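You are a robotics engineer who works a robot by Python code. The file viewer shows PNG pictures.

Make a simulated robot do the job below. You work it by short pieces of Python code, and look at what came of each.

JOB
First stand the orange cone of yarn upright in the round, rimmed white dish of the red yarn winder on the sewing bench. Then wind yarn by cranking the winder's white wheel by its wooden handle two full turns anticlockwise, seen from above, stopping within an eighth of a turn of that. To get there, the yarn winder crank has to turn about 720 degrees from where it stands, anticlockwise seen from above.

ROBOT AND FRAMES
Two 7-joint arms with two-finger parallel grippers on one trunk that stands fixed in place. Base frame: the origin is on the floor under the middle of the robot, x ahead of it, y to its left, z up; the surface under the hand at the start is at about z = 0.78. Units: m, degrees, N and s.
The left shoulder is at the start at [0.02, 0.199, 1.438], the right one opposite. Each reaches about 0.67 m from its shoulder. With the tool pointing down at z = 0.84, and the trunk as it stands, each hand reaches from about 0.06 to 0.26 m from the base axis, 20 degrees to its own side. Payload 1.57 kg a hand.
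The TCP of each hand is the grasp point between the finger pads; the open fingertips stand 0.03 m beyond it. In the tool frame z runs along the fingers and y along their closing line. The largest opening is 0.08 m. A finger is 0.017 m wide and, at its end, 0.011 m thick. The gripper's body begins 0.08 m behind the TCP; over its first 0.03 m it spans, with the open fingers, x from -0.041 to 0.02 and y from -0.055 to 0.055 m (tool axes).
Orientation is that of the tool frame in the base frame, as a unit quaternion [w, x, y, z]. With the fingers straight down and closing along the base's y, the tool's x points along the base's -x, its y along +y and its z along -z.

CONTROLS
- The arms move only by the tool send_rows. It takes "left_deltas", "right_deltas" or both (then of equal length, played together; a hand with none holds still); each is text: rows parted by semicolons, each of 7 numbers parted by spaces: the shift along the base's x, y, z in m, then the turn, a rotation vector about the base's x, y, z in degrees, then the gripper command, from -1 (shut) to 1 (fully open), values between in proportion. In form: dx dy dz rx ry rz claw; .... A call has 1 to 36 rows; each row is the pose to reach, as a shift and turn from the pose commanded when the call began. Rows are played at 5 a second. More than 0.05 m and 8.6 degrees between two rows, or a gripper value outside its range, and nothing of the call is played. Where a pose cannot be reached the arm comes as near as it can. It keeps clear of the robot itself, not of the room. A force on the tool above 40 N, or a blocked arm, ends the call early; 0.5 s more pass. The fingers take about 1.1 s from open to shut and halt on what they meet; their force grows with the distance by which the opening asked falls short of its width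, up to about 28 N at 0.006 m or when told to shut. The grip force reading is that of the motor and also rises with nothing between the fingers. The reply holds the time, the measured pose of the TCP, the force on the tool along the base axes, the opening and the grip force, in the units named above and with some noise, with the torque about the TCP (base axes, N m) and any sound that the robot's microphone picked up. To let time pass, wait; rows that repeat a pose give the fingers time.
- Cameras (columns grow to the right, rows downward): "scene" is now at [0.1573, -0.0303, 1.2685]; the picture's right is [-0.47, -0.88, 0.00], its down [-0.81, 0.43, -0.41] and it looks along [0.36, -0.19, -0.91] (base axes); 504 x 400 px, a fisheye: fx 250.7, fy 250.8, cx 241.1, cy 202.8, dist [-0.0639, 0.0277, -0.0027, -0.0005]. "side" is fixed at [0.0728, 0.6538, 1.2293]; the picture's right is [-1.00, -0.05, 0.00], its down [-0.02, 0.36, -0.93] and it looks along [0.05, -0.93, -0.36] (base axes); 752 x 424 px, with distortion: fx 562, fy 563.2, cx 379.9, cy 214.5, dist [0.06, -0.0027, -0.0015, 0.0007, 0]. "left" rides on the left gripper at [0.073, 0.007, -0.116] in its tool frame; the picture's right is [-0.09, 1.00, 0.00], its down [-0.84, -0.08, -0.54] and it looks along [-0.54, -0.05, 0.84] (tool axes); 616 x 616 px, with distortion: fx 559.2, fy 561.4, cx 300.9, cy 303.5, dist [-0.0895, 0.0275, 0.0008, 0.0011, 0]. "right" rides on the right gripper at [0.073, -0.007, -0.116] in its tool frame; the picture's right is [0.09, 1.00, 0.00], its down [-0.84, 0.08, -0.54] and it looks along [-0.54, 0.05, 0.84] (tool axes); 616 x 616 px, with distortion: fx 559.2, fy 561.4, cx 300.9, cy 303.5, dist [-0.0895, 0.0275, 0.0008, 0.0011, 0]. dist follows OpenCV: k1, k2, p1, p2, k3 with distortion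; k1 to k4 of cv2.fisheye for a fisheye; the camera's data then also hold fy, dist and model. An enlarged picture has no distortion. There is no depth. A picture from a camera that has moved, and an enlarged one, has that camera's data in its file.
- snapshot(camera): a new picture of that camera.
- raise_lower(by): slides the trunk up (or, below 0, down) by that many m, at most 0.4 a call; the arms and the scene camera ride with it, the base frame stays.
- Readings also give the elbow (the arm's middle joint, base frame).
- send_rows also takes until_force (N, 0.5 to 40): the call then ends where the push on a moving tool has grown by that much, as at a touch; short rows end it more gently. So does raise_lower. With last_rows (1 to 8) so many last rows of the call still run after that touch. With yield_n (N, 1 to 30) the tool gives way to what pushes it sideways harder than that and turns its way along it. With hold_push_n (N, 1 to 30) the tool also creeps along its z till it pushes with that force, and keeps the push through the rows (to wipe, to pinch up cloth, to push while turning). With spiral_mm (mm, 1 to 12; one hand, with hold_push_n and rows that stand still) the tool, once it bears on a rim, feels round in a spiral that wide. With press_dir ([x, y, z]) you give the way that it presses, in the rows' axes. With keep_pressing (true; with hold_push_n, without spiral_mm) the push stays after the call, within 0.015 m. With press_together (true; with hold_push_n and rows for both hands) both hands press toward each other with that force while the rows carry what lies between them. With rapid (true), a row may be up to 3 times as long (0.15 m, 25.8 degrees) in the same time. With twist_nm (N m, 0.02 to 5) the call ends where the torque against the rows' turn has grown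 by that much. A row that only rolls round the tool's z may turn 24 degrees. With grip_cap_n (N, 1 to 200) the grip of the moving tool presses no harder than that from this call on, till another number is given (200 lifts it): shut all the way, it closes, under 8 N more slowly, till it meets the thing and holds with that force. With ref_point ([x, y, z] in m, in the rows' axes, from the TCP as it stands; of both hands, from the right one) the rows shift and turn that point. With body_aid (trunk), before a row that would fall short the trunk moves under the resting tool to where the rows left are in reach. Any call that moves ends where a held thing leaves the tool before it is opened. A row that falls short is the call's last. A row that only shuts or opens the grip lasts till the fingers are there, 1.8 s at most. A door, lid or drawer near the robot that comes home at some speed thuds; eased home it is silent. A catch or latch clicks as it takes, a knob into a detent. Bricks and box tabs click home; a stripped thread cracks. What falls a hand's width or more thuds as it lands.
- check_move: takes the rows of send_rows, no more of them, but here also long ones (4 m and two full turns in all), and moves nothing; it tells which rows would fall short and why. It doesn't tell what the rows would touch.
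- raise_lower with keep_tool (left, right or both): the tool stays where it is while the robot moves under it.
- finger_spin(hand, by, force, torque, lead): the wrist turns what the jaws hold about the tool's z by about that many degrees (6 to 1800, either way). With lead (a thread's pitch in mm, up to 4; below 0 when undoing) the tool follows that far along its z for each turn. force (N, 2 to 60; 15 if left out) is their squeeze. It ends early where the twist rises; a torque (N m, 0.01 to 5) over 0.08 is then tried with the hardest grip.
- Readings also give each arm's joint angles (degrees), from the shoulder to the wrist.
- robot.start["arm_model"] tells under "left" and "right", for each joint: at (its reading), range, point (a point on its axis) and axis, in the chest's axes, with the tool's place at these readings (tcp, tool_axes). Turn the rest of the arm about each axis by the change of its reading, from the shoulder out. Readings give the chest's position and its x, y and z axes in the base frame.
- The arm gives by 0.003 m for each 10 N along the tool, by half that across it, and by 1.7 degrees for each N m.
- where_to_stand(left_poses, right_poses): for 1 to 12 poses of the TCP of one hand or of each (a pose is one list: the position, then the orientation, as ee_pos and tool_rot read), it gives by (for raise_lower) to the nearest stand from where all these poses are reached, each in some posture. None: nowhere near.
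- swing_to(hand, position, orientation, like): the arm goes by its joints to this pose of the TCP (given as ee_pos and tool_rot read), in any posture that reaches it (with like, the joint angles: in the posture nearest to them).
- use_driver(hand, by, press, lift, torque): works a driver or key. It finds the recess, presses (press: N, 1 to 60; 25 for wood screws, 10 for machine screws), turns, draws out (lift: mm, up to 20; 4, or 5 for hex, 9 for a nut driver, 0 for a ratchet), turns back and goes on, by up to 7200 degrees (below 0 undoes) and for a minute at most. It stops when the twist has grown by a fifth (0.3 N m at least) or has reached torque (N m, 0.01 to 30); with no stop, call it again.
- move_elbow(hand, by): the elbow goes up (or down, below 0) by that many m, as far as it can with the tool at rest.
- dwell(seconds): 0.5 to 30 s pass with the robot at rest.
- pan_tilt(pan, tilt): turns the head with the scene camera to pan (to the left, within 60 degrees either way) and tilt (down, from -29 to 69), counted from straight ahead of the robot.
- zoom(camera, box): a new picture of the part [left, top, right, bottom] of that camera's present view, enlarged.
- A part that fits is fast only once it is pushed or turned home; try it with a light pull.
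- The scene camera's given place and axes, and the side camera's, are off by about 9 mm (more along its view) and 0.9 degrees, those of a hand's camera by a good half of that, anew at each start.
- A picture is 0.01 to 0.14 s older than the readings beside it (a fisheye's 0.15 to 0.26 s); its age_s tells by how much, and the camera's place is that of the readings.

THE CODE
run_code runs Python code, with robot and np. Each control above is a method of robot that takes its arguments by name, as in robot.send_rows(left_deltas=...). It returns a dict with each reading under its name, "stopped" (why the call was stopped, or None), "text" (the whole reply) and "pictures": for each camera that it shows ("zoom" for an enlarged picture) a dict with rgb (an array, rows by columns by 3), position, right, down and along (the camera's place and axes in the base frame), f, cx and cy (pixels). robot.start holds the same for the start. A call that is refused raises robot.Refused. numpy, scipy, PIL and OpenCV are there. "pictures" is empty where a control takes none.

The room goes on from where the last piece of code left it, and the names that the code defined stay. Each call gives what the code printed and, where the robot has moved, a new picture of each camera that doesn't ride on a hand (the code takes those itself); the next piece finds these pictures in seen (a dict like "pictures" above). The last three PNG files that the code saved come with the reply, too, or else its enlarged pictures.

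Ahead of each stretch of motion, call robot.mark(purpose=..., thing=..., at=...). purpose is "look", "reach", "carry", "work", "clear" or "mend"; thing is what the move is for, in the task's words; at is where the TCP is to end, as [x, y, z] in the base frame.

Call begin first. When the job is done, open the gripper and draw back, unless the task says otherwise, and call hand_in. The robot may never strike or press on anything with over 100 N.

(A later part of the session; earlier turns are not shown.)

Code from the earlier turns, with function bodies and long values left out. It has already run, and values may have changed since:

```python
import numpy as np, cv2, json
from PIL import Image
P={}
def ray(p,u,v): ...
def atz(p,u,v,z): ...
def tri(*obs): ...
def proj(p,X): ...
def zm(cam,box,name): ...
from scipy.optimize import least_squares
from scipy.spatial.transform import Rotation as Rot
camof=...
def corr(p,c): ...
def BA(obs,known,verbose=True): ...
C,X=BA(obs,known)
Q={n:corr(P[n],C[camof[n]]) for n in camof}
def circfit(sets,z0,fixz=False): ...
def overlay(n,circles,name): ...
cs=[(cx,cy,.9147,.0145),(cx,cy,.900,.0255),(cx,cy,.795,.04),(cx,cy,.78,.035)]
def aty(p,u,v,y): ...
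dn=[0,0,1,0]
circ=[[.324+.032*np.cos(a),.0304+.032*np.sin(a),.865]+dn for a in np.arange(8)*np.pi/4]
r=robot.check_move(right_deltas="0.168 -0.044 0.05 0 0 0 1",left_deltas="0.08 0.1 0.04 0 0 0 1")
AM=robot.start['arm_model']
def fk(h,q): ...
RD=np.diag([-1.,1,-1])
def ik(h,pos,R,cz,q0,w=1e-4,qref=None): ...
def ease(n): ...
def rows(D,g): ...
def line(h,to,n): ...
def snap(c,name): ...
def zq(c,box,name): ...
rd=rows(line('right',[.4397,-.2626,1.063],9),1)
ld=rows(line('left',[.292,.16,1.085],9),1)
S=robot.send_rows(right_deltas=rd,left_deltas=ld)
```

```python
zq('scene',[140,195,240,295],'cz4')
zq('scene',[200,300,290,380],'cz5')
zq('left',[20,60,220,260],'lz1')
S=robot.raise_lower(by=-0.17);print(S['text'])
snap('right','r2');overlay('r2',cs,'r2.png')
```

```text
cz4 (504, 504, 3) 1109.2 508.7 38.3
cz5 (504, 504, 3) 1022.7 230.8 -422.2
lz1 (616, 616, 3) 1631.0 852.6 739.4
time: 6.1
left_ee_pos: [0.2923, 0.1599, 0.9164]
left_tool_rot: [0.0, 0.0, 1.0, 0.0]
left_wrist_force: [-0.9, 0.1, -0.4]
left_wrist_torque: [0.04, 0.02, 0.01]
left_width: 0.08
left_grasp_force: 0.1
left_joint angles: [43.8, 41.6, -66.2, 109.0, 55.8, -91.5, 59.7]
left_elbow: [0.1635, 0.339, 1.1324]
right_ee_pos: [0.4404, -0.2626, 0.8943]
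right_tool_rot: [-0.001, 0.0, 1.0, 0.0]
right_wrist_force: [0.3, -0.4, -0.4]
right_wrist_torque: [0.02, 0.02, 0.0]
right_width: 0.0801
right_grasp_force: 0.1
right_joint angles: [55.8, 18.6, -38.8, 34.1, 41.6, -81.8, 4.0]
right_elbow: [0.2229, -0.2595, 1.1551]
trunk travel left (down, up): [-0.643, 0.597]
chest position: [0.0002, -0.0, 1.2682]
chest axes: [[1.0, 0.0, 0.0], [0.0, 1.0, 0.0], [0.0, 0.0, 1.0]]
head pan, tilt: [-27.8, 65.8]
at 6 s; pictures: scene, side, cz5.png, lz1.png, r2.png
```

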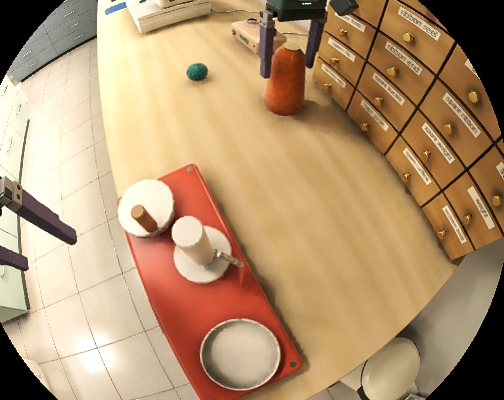

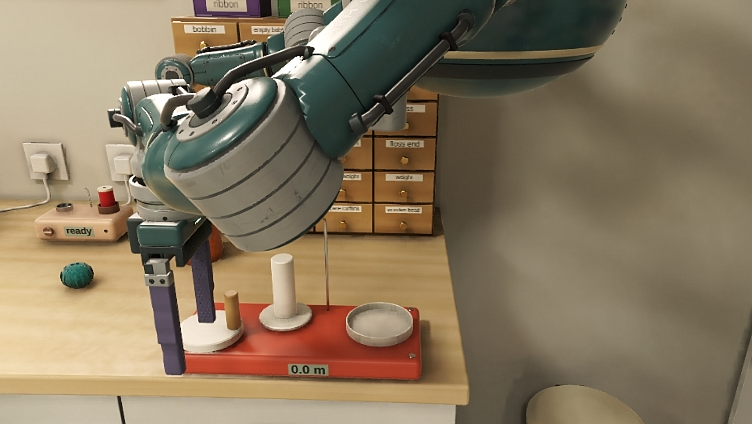

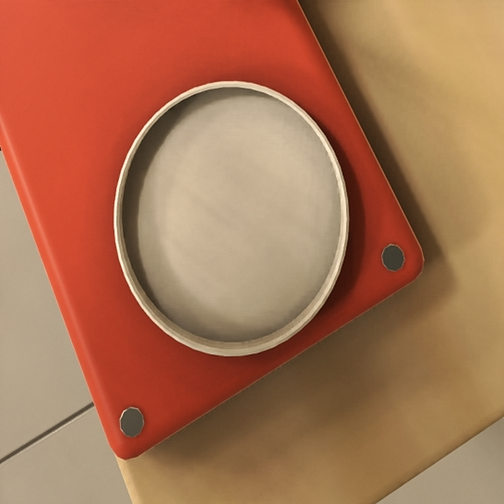

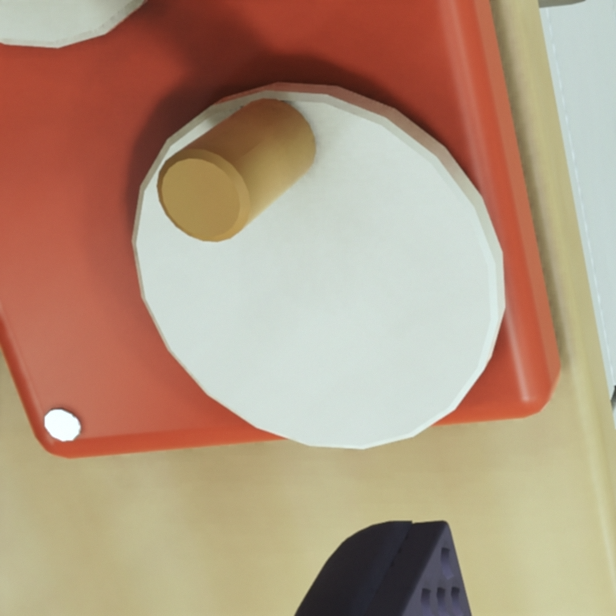

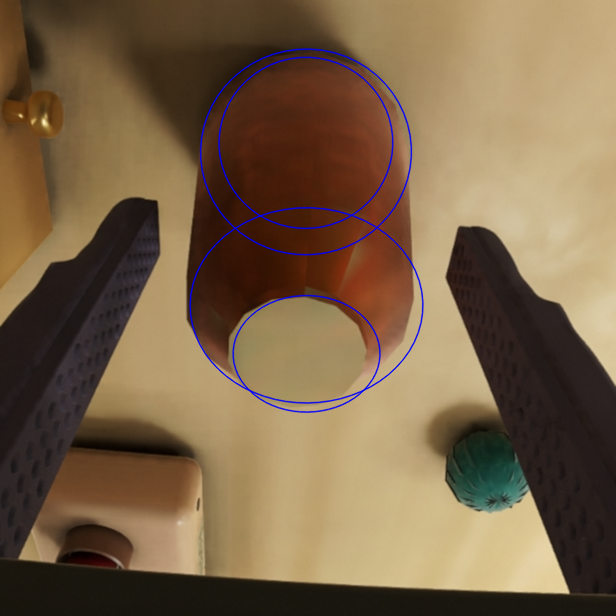

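```python
zq('scene',[105,155,215,265],'cz6')
zq('scene',[190,300,310,400],'cz7')
S=robot.send_rows(right_deltas="0 0 0 0 0 0 -1",grip_cap_n=18);print(S['text'])
snap('right','r3')
```

```text
cz6 (504, 504, 3) 950.7 603.2 218.6
cz7 (504, 504, 3) 732.8 213.3 -302.6
time: 7.6
left_ee_pos: [0.292, 0.1597, 0.9159]
left_tool_rot: [0.0, 0.0, 1.0, 0.0]
left_wrist_force: [0.6, -0.4, -0.5]
left_mean force: [0.08, -0.05, 0.12]
left_wrist_torque: [-0.02, -0.04, -0.03]
left_width: 0.08
left_grasp_force: 0.0
left_joint angles: [43.8, 41.6, -66.2, 108.9, 55.7, -91.4, 59.7]
left_elbow: [0.1634, 0.3413, 1.1348]
right_ee_pos: [0.4401, -0.262, 0.894]
right_tool_rot: [-0.001, 0.0, 1.0, -0.001]
right_wrist_force: [0.0, -0.2, -0.5]
right_mean force: [-0.13, -0.19, 0.02]
right_wrist_torque: [0.0, 0.01, 0.03]
right_width: 0.06
right_grasp_force: 16.9
right_joint angles: [56.0, 18.5, -38.8, 33.5, 41.6, -81.5, 3.7]
right_elbow: [0.2246, -0.259, 1.1532]
right joints allow a turn about the tool's z of: [180.0, -180.0]
trunk travel left (down, up): [-0.643, 0.597]
chest position: [0.0002, -0.0, 1.2681]
chest axes: [[1.0, 0.0, 0.0], [0.0, 1.0, 0.0], [0.0, 0.0, 1.0]]
head pan, tilt: [-27.8, 65.8]
at 8 s; pictures: scene, side, cz6.png, cz7.png, r3.png
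```

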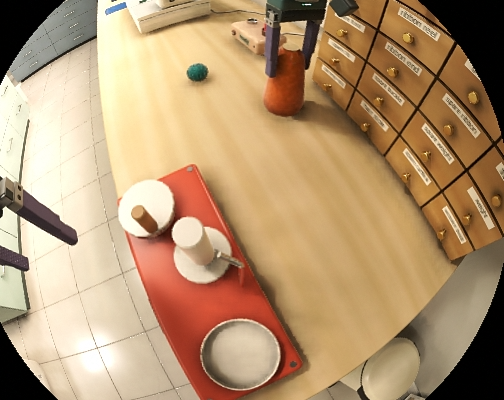

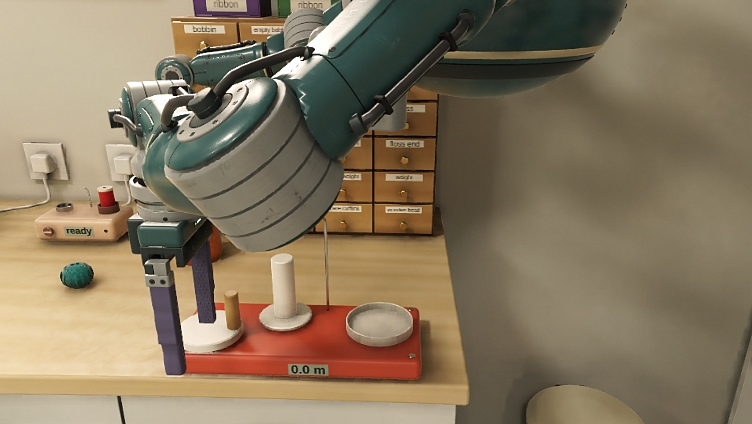

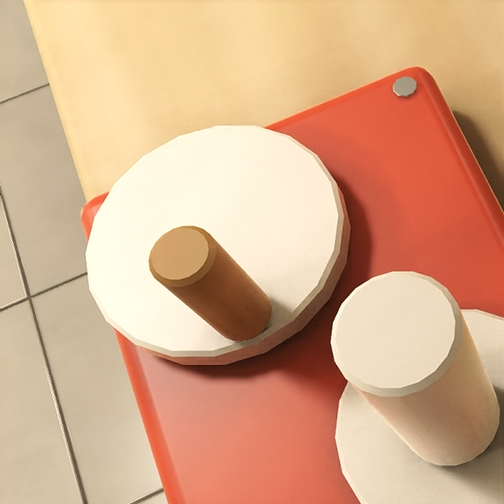

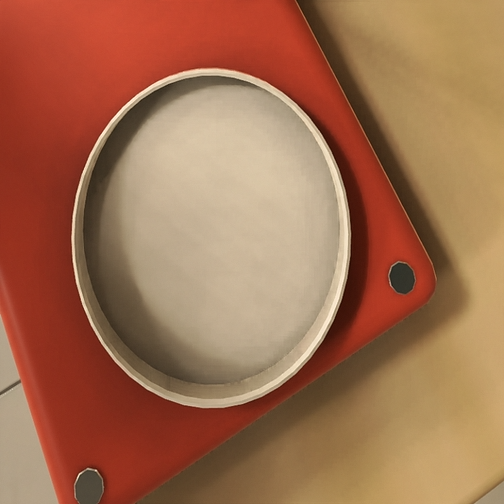

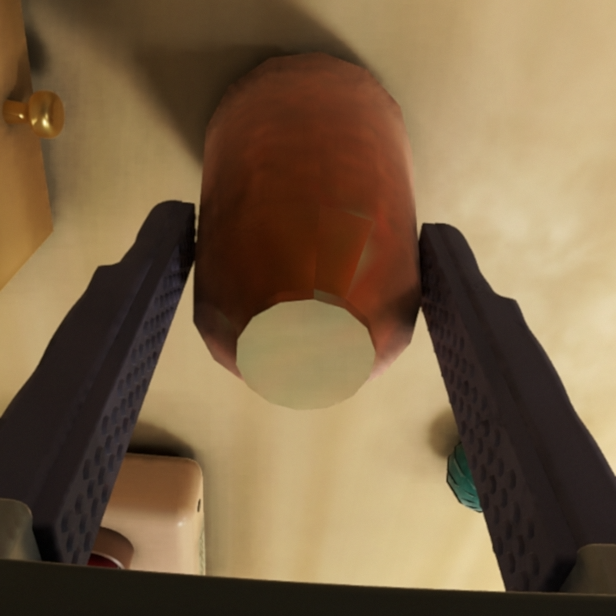

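```python
print('dish',circfit([('dish_s',[(170,209),(347,117),(524,208),(350,308),(230,283),(470,281),(240,136),(460,139)]),('cz7',[(71.5,236),(211,68),(351.5,238),(212,408)]),('cz5',[(113,218),(231,81),(349.5,219),(231,356.5)])],.83))
print(tri((Q['cz6'],180,252.5),(Q['lz1'],200,197),(Q['sz2'],303.5,177),(Q['lz'],356,453.5)))
robot.mark(purpose='carry',thing='orange cone of yarn',at=[.1054,0,.926])
S=robot.raise_lower(by=0.21);print(S['text'])
snap('right','r4')
zq('scene',[340,0,504,160],'box1')
zq('side',[160,0,460,170],'box2')
```

```text
dish (array([1.055e-01, 2.000e-04, 8.227e-01, 4.470e-02]), np.float64(0.0005))
(array([0.2931, 0.0298, 0.874 ]), [0.0001, 0.0014, 0.0007, 0.0008])
time: 10.7
left_ee_pos: [0.2921, 0.16, 1.1242]
left_tool_rot: [0.0, 0.0, 1.0, 0.0]
left_wrist_force: [-0.2, 0.6, -0.3]
left_wrist_torque: [0.0, -0.02, -0.01]
left_width: 0.08
left_grasp_force: 0.1
left_joint angles: [43.7, 41.6, -66.3, 108.8, 55.7, -91.2, 59.5]
left_elbow: [0.1592, 0.3408, 1.3448]
right_ee_pos: [0.4387, -0.2616, 1.1029]
right_tool_rot: [-0.001, 0.0, 1.0, -0.001]
right_wrist_force: [-0.5, 0.0, -1.1]
right_wrist_torque: [0.0, -0.01, -0.01]
right_width: 0.06
right_grasp_force: 16.1
right_joint angles: [55.8, 18.6, -39.2, 33.8, 41.9, -81.4, 4.0]
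right_elbow: [0.221, -0.2601, 1.3645]
trunk travel left (down, up): [-0.853, 0.387]
chest position: [0.0004, 0.0001, 1.4787]
chest axes: [[1.0, 0.0, -0.0002], [0.0, 1.0, 0.0001], [0.0002, -0.0001, 1.0]]
head pan, tilt: [-27.8, 65.8]
box1 (504, 504, 3) 257.1 -47.5 551.2
box2 (421, 752, 3) 1408.3 548.8 530.4
at 11 s; pictures: scene, side, r4.png, box1.png, box2.png
```

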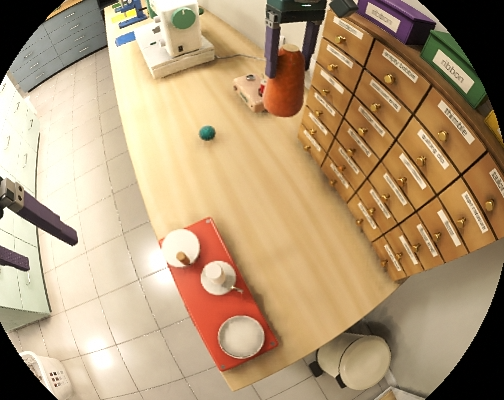

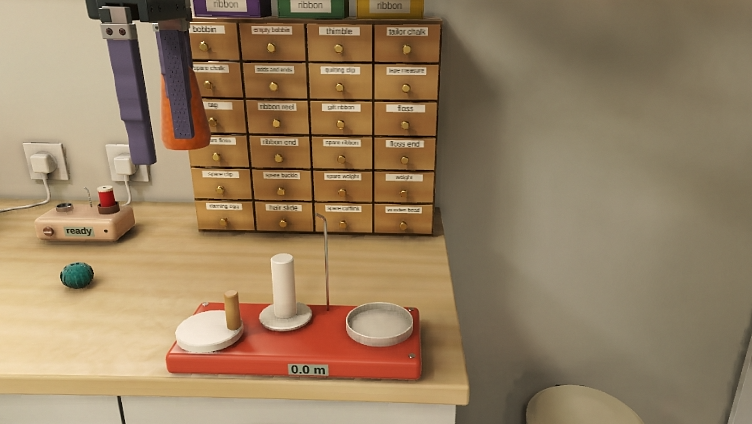

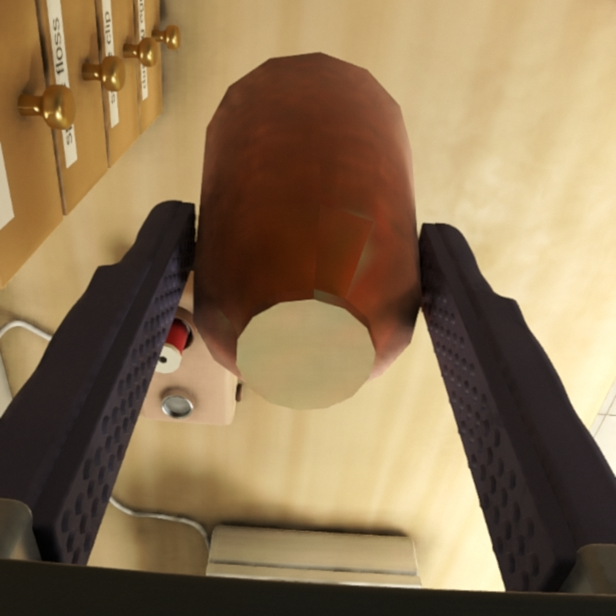

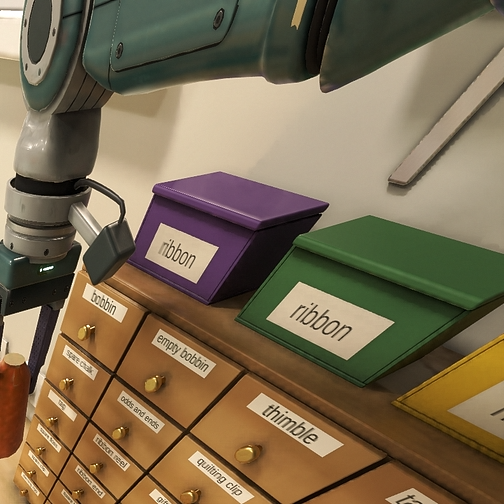

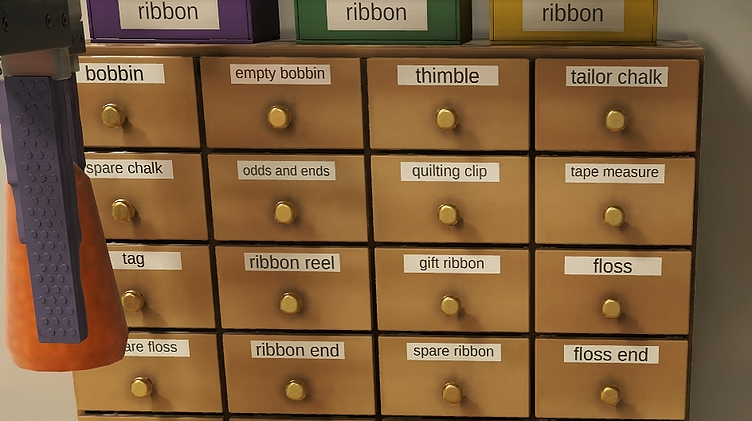

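```python
print('box corner',tri((Q['box1'],235,321),(Q['box2'],296,42)),'post',atz(Q['sz2'],659,239,.81))
def bez(Pts,n):
    Pts=np.array(Pts,float);t=np.linspace(0,1,400)[:,None]
    B=(1-t)**3*Pts[0]+3*(1-t)**2*t*Pts[1]+3*(1-t)*t**2*Pts[2]+t**3*Pts[3]
    s=np.r_[0,np.cumsum(np.linalg.norm(np.diff(B,axis=0),axis=1))]
    return np.stack([np.interp(ease(n)*s[-1],s,B[:,i]) for i in range(3)],1)
p0=np.array([.4397,-.2622,1.1035])
path=bez([p0,[.25,-.2,1.05],[.085,-.16,.985],[.1055,.0002,.952]],20)
print(np.c_[path,np.linalg.norm(path[:,:2]-[.19,-.047],axis=1)].round(3))
rd=rows(path-p0,-1)
t=robot.check_move(right_deltas=rd)['text'];print(t)
if 'every row is in reach' in t and np.linalg.norm(path[:,:2]-[.19,-.047],axis=1).min()>.06:
    S=robot.send_rows(right_deltas=rd);print(S['text'])
    snap('right','r5');zq('side',[300,170,460,360],'s5');zq('scene',[180,260,330,400],'c5')
```

```text
box corner (array([ 0.3044, -0.4144,  1.1825]), [0.0014, 0.0014]) post [ 0.18050198 -0.04051151  0.81      ]
[[ 0.437 -0.261  1.103  0.327]
 [ 0.429 -0.259  1.1    0.319]
 [ 0.415 -0.254  1.096  0.306]
 [ 0.397 -0.248  1.091  0.288]
 [ 0.374 -0.241  1.084  0.267]
 [ 0.347 -0.232  1.076  0.243]
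 [ 0.317 -0.222  1.066  0.216]
 [ 0.285 -0.21   1.055  0.189]
 [ 0.252 -0.197  1.043  0.163]
 [ 0.22  -0.182  1.031  0.138]
 [ 0.188 -0.164  1.018  0.117]
 [ 0.16  -0.144  1.004  0.101]
 [ 0.137 -0.12   0.991  0.091]
 [ 0.12  -0.094  0.98   0.085]
 [ 0.109 -0.069  0.97   0.083]
 [ 0.105 -0.045  0.963  0.085]
 [ 0.104 -0.026  0.958  0.089]
 [ 0.104 -0.011  0.955  0.093]
 [ 0.105 -0.003  0.953  0.096]
 [ 0.106  0.     0.952  0.097]]
every row is in reach
time: 14.9
left_ee_pos: [0.2933, 0.1594, 1.1261]
left_tool_rot: [0.0, 0.0, 1.0, 0.0]
left_wrist_force: [0.1, 0.8, 1.0]
left_wrist_torque: [-0.01, 0.0, -0.01]
left_width: 0.08
left_grasp_force: 0.0
left_joint angles: [43.7, 41.6, -66.3, 108.9, 55.7, -91.3, 59.6]
left_elbow: [0.1592, 0.3408, 1.3448]
right_ee_pos: [0.1051, 0.0003, 0.9508]
right_tool_rot: [-0.002, 0.0, 1.0, 0.0]
right_wrist_force: [0.1, 0.9, -1.6]
right_wrist_torque: [0.01, 0.02, -0.01]
right_width: 0.06
right_grasp_force: 16.1
right_joint angles: [-5.0, 2.4, -61.9, 80.9, -3.2, -76.6, 62.7]
right_elbow: [0.0139, -0.1874, 1.2387]
right joints allow a turn about the tool's z of: [80.0, -300.0]
trunk travel left (down, up): [-0.853, 0.387]
chest position: [0.0005, 0.0001, 1.479]
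chest axes: [[1.0, 0.0, 0.0], [0.0, 1.0, 0.0001], [0.0, -0.0001, 1.0]]
head pan, tilt: [-27.8, 65.8]
s5 (421, 752, 3) 1249.3 375.7 98.6
c5 (504, 504, 3) 559.3 203.2 -130.7
at 15 s; pictures: scene, side, r5.png, s5.png, c5.png
```

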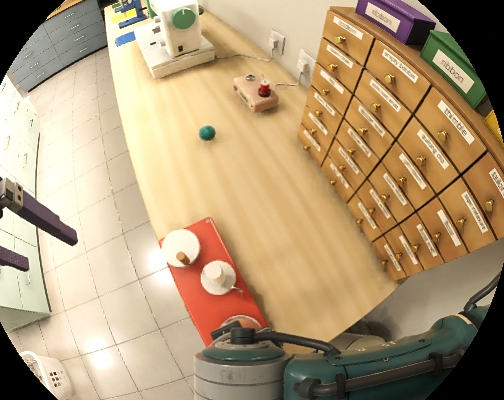

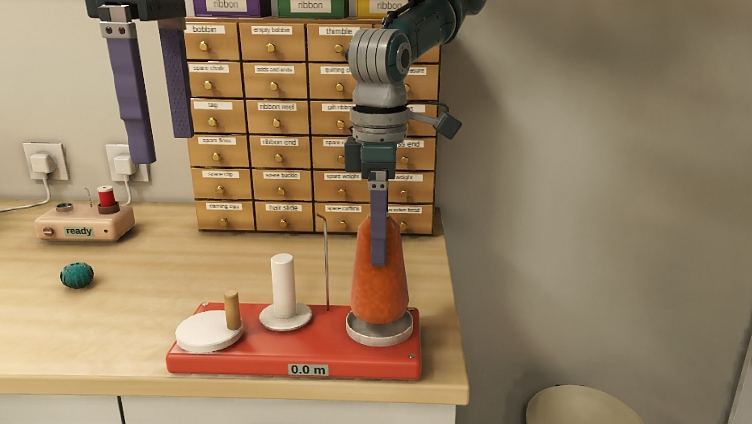

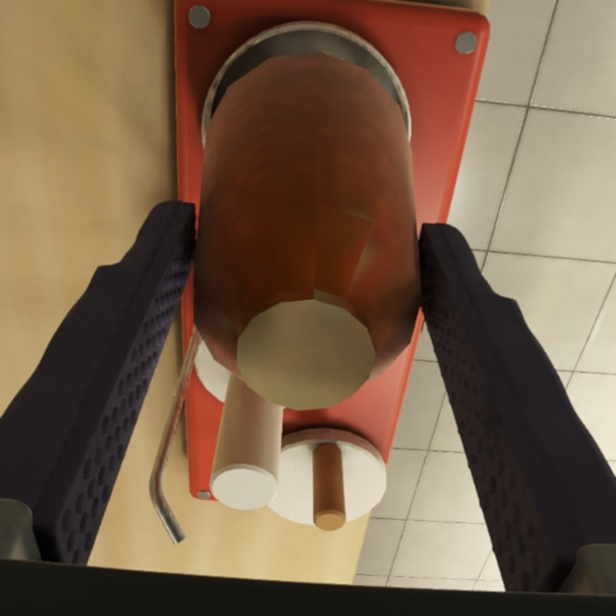

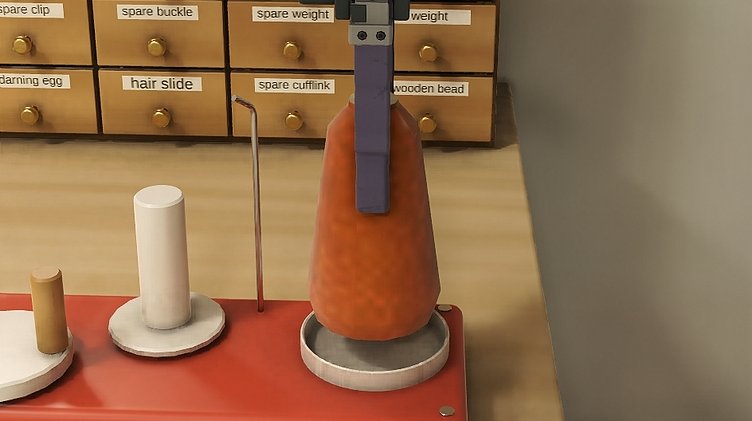

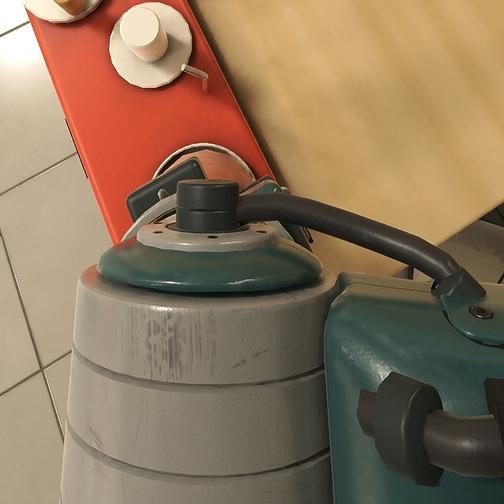

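```python
dz=-np.array([.004,.009,.014,.018,.021,.023,.0245,.026,.027,.028,.029,.030])
S=robot.send_rows(right_deltas=rows(np.c_[0*dz,0*dz,dz],-1),until_force=3);print(S['text'])
snap('right','r6');zq('side',[300,200,460,360],'s6')
```

```text
time: 17.2
left_ee_pos: [0.2932, 0.1594, 1.126]
left_tool_rot: [0.0, 0.0, 1.0, 0.0]
left_wrist_force: [-0.3, -0.1, 0.1]
left_wrist_torque: [0.04, 0.0, 0.0]
left_width: 0.08
left_grasp_force: 0.1
left_joint angles: [43.7, 41.6, -66.3, 108.9, 55.7, -91.3, 59.6]
left_elbow: [0.1592, 0.3408, 1.3448]
right_ee_pos: [0.105, -0.0006, 0.9261]
right_tool_rot: [-0.002, 0.0, 1.0, 0.0]
right_wrist_force: [-0.9, 0.6, -0.5]
right_wrist_torque: [0.01, -0.01, -0.03]
right_width: 0.06
right_grasp_force: 16.2
right_joint angles: [-3.7, 0.2, -61.6, 71.5, -3.2, -69.6, 62.7]
right_elbow: [0.0187, -0.1768, 1.2389]
right joints allow a turn about the tool's z of: [70.0, -290.0]
trunk travel left (down, up): [-0.854, 0.386]
chest position: [0.0005, 0.0001, 1.479]
chest axes: [[1.0, 0.0, -0.0001], [0.0, 1.0, -0.0001], [0.0001, 0.0001, 1.0]]
head pan, tilt: [-27.8, 65.8]
stopped in row 9 (right hand): the force on the tool changed by as much as was asked; the commanded pose now lies on the row's line, as far along as the tool got
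s6 (421, 752, 3) 1483.8 375.7 38.2
at 17 s; pictures: scene, side, r6.png, s6.png
```

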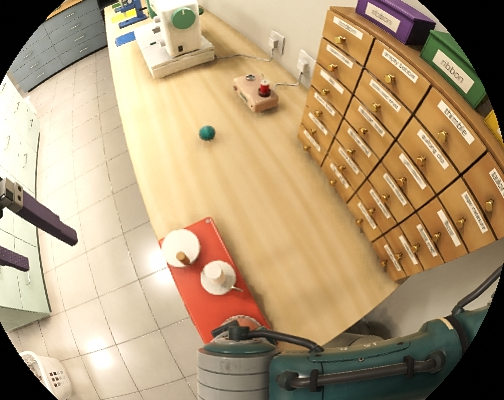

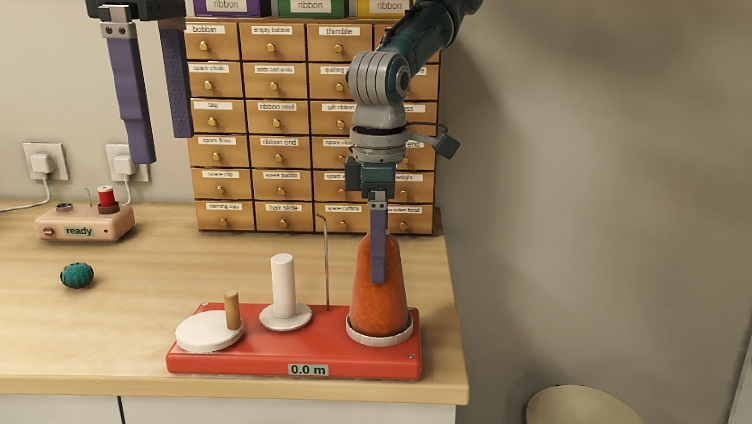

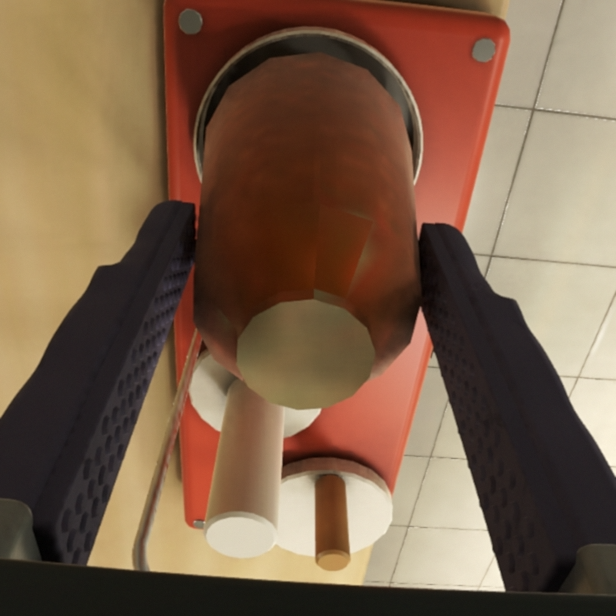

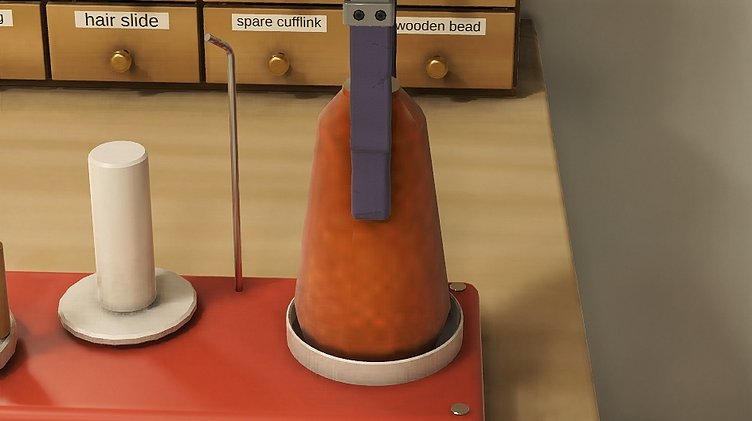

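```python
from scipy.interpolate import PchipInterpolator
def spl(W,n):
    W=np.array(W,float);s=np.r_[0,np.cumsum(np.linalg.norm(np.diff(W,axis=0),axis=1))]
    return PchipInterpolator(s,W)(ease(n)*s[-1])
p0=np.array(S['right_ee_pos'])
park=[.39,-.19,1.07]
path=spl([p0,p0+[0,0,.03],p0+[0,0,.06],[.115,-.04,1.012],[.16,-.115,1.025],[.26,-.17,1.045],park],20)
rd=rows(np.r_[np.zeros((1,3)),path-p0],1)
l0=np.array([.292,.16,1.1255])
L=np.r_[np.zeros((9,3)),np.outer(ease(12),np.array([.2927,.0302,1.058])-l0)]
ld=rows(L,np.r_[np.ones(9),1-.85*ease(12)])
t=robot.check_move(right_deltas=rd,left_deltas=ld)['text'];print(t)
if 'every row is in reach' in t:
    robot.mark(purpose='clear',thing='orange cone of yarn',at=park)
    S=robot.send_rows(right_deltas="0 0 0 0 0 0 1");print(S['right_width'],S['stopped'])
    assert S['right_width']>.075
    S=robot.send_rows(right_deltas=rd.split(';',1)[1],left_deltas=ld.split(';',1)[1]);print(S['text'])
    snap('left','l2');overlay('l2',[(.324,.0304,.824,.042),(.2927,.0302,.874,.0085)],'l2.png')
    zq('side',[160,200,460,390],'s7')
```

```text
every row is in reach
0.0799 None
time: 22.4
left_ee_pos: [0.2939, 0.0314, 1.0586]
left_tool_rot: [0.003, 0.0, 1.0, 0.001]
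left_wrist_force: [0.5, -0.3, -0.2]
left_wrist_torque: [0.02, 0.02, 0.0]
left_width: 0.0468
left_grasp_force: 0.2
left_joint angles: [41.5, 11.3, -74.5, 81.3, 42.5, -85.6, 65.1]
left_elbow: [0.187, 0.2166, 1.3012]
right_ee_pos: [0.3894, -0.1901, 1.0714]
right_tool_rot: [0.0, 0.0, 1.0, 0.0]
right_wrist_force: [-0.6, -0.5, 0.2]
right_wrist_torque: [-0.01, 0.01, 0.04]
right_width: 0.0799
right_grasp_force: 0.1
right_joint angles: [38.0, 17.3, -35.9, 63.0, 33.4, -88.8, 21.3]
right_elbow: [0.18, -0.2559, 1.3094]
left joints allow a turn about the tool's z of: [250.0, -140.0]
right joints allow a turn about the tool's z of: [180.0, -210.0]
trunk travel left (down, up): [-0.854, 0.386]
chest position: [0.0005, 0.0001, 1.4792]
chest axes: [[1.0, 0.0, 0.0], [0.0, 1.0, 0.0], [0.0, 0.0, 1.0]]
head pan, tilt: [-27.8, 65.8]
s7 (421, 752, 3) 1253.1 529.9 32.1
at 22 s; pictures: scene, side, l2.png, s7.png
```

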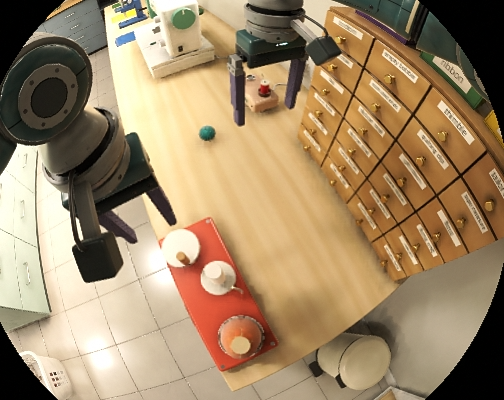

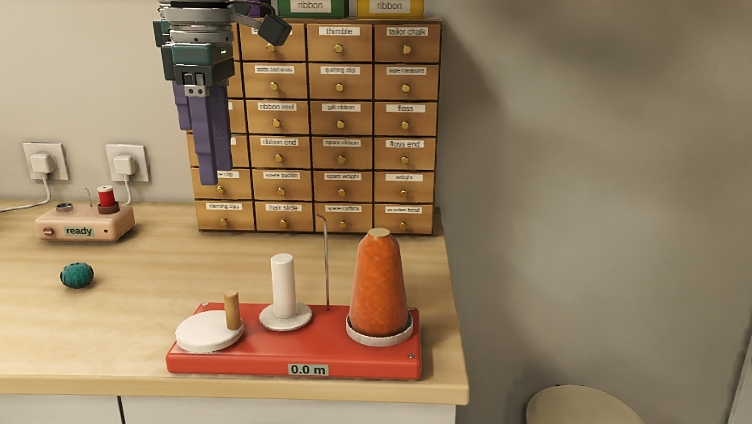

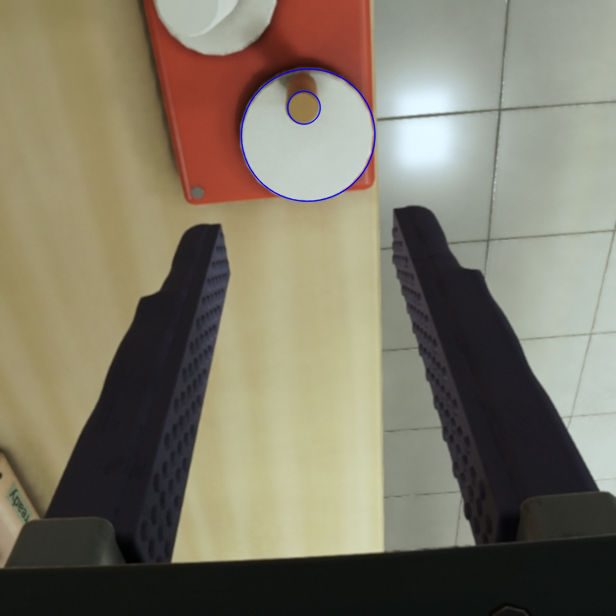

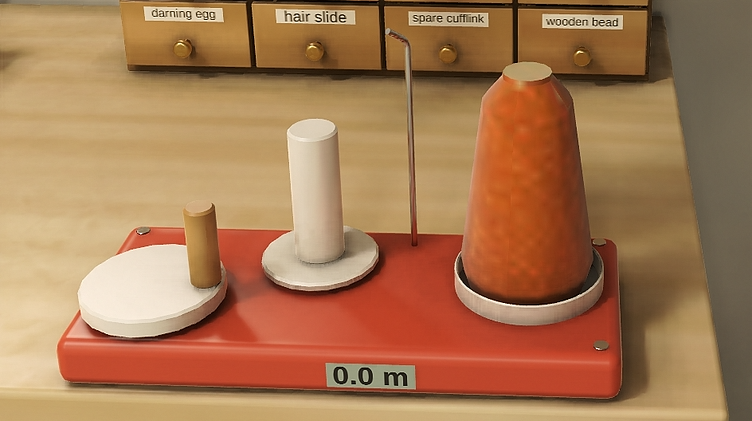

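```python
a=np.radians(180+np.arange(1,37)*10)
D=np.c_[.032*(np.cos(a)+1),.032*np.sin(a),0*a]
t=robot.check_move(left_deltas=rows(D,-1))['text'];print(t)
if 'every row is in reach' in t:
    robot.mark(purpose='reach',thing="wooden handle of the winder's white wheel",at=[.2927,.0302,.868])
    S=robot.raise_lower(by=-.19);print(S['text'])
    snap('left','l3');overlay('l3',[(.324,.0304,.824,.042),(.2927,.0302,.874,.0085)],'l3o.png')
    zq('scene',[100,150,260,300],'c8')
```

```text
every row is in reach
time: 25.3
left_ee_pos: [0.2927, 0.0305, 0.8703]
left_tool_rot: [0.003, 0.0, 1.0, 0.001]
left_wrist_force: [-0.2, -0.2, -0.3]
left_wrist_torque: [-0.01, -0.02, -0.01]
left_width: 0.0468
left_grasp_force: 0.2
left_joint angles: [42.3, 11.5, -75.6, 81.4, 43.4, -85.1, 65.8]
left_elbow: [0.1866, 0.2213, 1.1151]
right_ee_pos: [0.3896, -0.1895, 0.883]
right_tool_rot: [0.001, 0.001, 1.0, 0.0]
right_wrist_force: [0.2, -0.3, -0.1]
right_wrist_torque: [-0.03, 0.0, 0.02]
right_width: 0.0799
right_grasp_force: 0.0
right_joint angles: [38.1, 17.7, -36.4, 63.2, 33.8, -88.8, 21.7]
right_elbow: [0.1796, -0.255, 1.1205]
trunk travel left (down, up): [-0.664, 0.576]
chest position: [-0.0003, 0.0003, 1.289]
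chest axes: [[1.0, 0.0, 0.0], [0.0, 1.0, 0.0], [0.0, 0.0, 1.0]]
head pan, tilt: [-27.8, 65.8]
c8 (504, 504, 3) 649.5 451.4 176.3
at 25 s; pictures: scene, side, l3.png, l3o.png, c8.png
```

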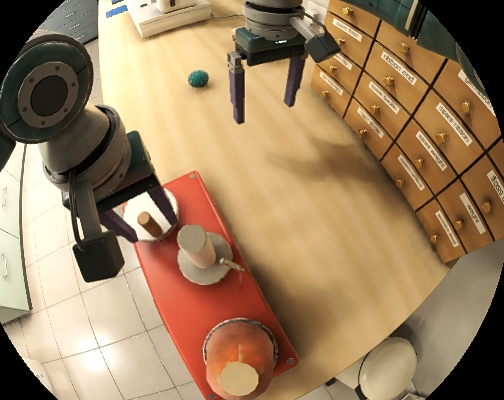

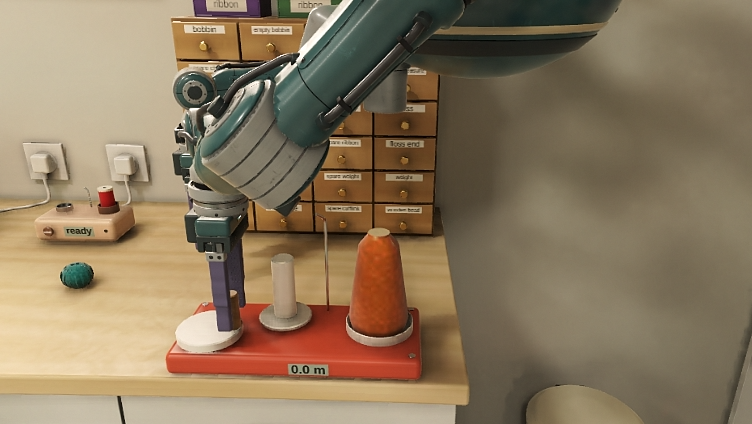

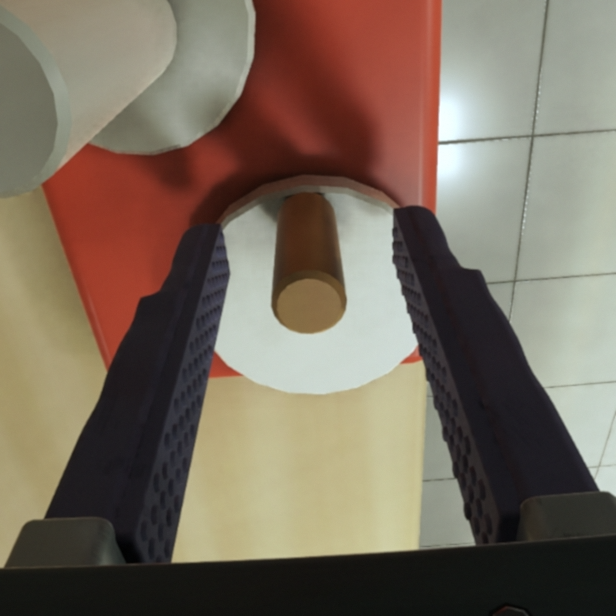

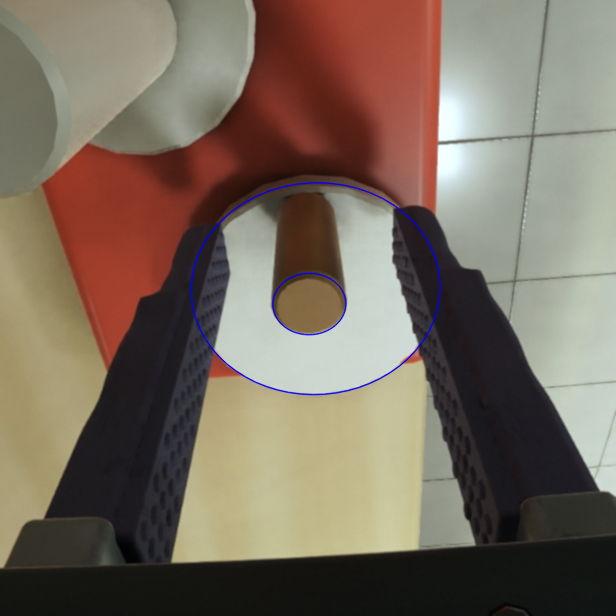

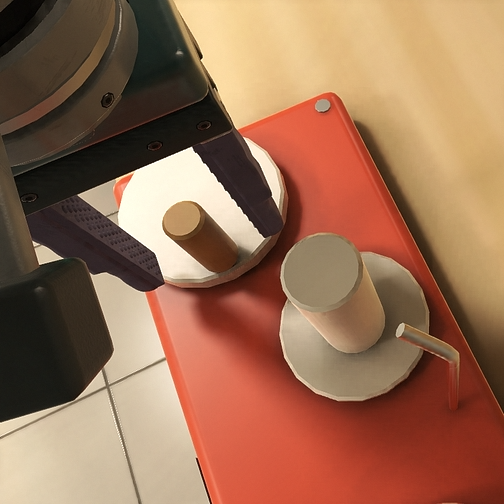

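```python
S=robot.send_rows(left_deltas="0 0 0 0 0 0 -1",grip_cap_n=8)
print(S['left_ee_pos'],S['left_width'],S['left_grasp_force'],S['left_wrist_force'],S['left_wrist_torque'])
snap('left','l4')
RC=.0318
def arc(a0,angs):
    a=np.radians(angs);a0=np.radians(a0)
    return np.c_[RC*(np.cos(a)-np.cos(a0)),RC*(np.sin(a)-np.sin(a0)),0*a]
if .012<S['left_width']<.021:
    angs=180+np.cumsum([4,8,12,12,12,12,12,12,12,12,8,4])
    robot.mark(purpose='work',thing='yarn winder crank',at=(np.array(S['left_ee_pos'])+arc(180,angs)[-1]).tolist())
    S=robot.send_rows(left_deltas=rows(arc(180,angs),-1),until_force=15);print(S['text'])
    snap('left','l5');zq('side',[160,200,460,390],'s8')
```

```text
[0.2937, 0.0297, 0.8688] 0.0179 8.8 [-0.5, -0.4, 0.0] [0.07, -0.02, 0.0]
time: 31.1
left_ee_pos: [0.3399, -0.0017, 0.8672]
left_tool_rot: [-0.002, 0.0, 1.0, -0.002]
left_wrist_force: [-1.6, -4.3, -0.5]
left_wrist_torque: [0.23, 0.12, 0.11]
left_width: 0.0176
left_grasp_force: 8.3
left_joint angles: [48.2, -2.2, -72.9, 55.1, 45.9, -79.5, 55.0]
left_elbow: [0.2021, 0.1644, 1.136]
right_ee_pos: [0.39, -0.1912, 0.8818]
right_tool_rot: [0.0, 0.0, 1.0, -0.001]
right_wrist_force: [0.4, -0.2, 0.5]
right_wrist_torque: [0.03, -0.01, -0.04]
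right_width: 0.0799
right_grasp_force: 0.1
right_joint angles: [38.1, 17.6, -36.4, 63.0, 33.8, -88.6, 21.6]
right_elbow: [0.1801, -0.253, 1.1205]
left joints allow a turn about the tool's z of: [230.0, -130.0]
trunk travel left (down, up): [-0.664, 0.576]
chest position: [-0.0005, -0.0002, 1.288]
chest axes: [[1.0, 0.0, -0.0005], [0.0, 1.0, -0.0011], [0.0005, 0.0011, 1.0]]
head pan, tilt: [-27.8, 65.8]
s8 (421, 752, 3) 1253.1 529.9 32.1
at 31 s; pictures: scene, side, l4.png, l5.png, s8.png
```

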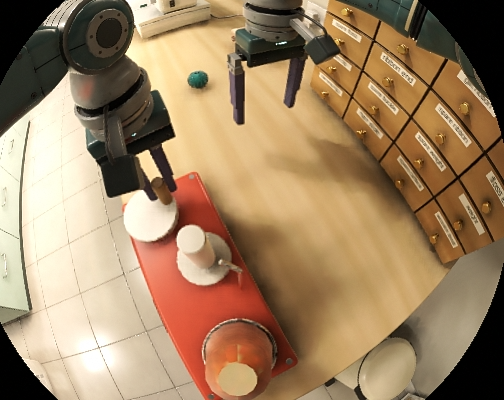

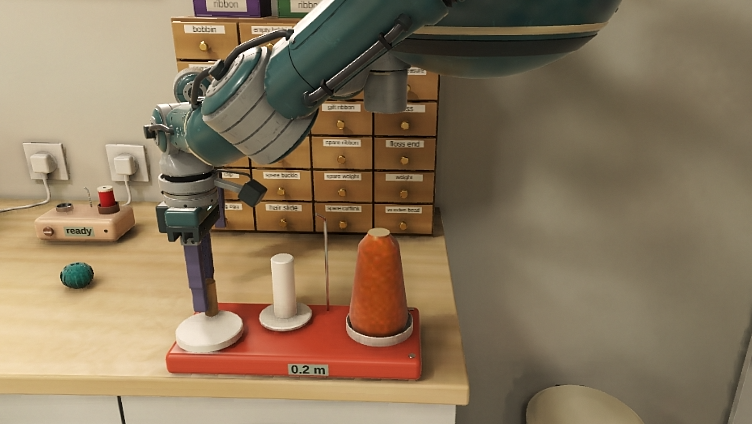

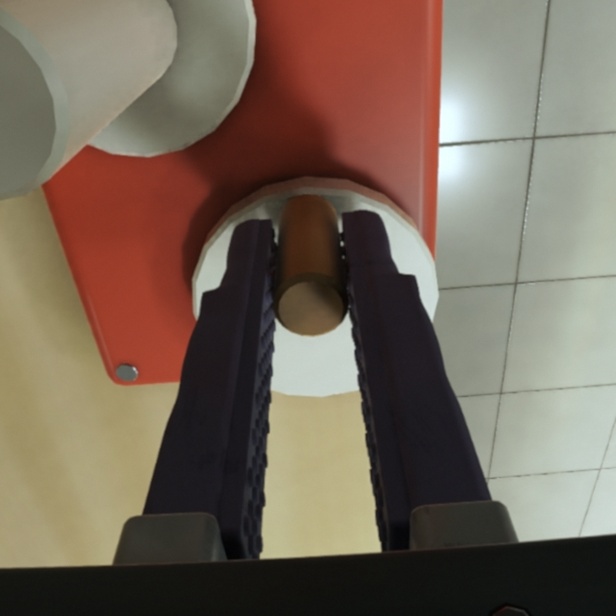

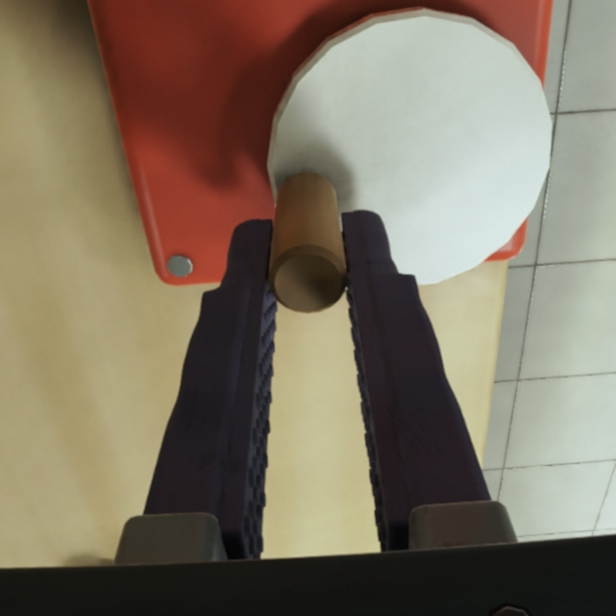

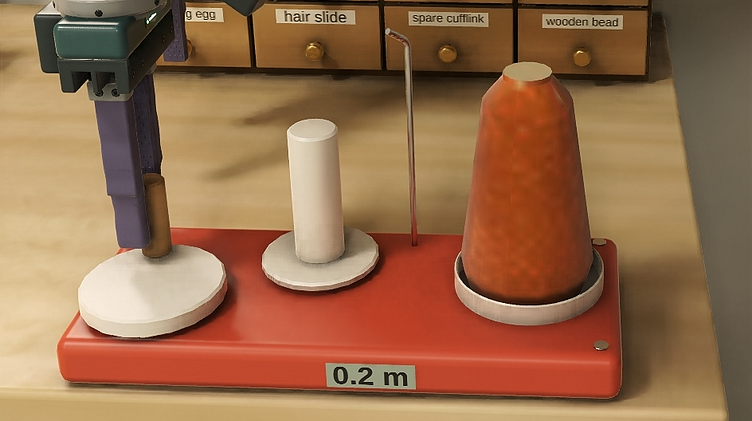

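```python
WC=np.array([.324,.0304])
def hstate(n,u,v,pos):
    h=atz(Q[n],u,v,.874);d=h[:2]-WC
    print(n,'handle',h.round(4),'angle',round(np.degrees(np.arctan2(d[1],d[0]))%360,1),'R',np.linalg.norm(d).round(4),'offset mm',((h-pos)[:2]*1000).round(1))
hstate('l4',310.5,307.5,np.array([0.2937, 0.0297, 0.8688]))
hstate('l5',307.5,283,np.array(S['left_ee_pos']))
print('screw',atz(Q['l4'],126,373,.8124),atz(Q['l5'],179,266,.8124))
zq('left',[220,150,400,330],'l5z')
zq('side',[165,270,265,360],'s8z')
zq('scene',[115,150,205,250],'c9')
try:
    import numba;print('numba')
except Exception as e: print(e)
```

```text
l4 handle [0.2927 0.0303 0.874 ] angle 180.2 R 0.0313 offset mm [-1.   0.6]
l5 handle [ 0.3301 -0.0029  0.874 ] angle 280.4 R 0.0338 offset mm [-9.8 -1.2]
screw [ 0.35742078 -0.0475964   0.8124    ] [ 0.35544777 -0.04909401  0.8124    ]
l5z (616, 616, 3) 1896.5 276.9 524.9
s8z (421, 752, 3) 2642.8 1145.9 -258.9
c9 (504, 504, 3) 1114.6 651.4 266.6
No module named 'numba'
at 31 s; pictures: l5z.png, s8z.png, c9.png
```

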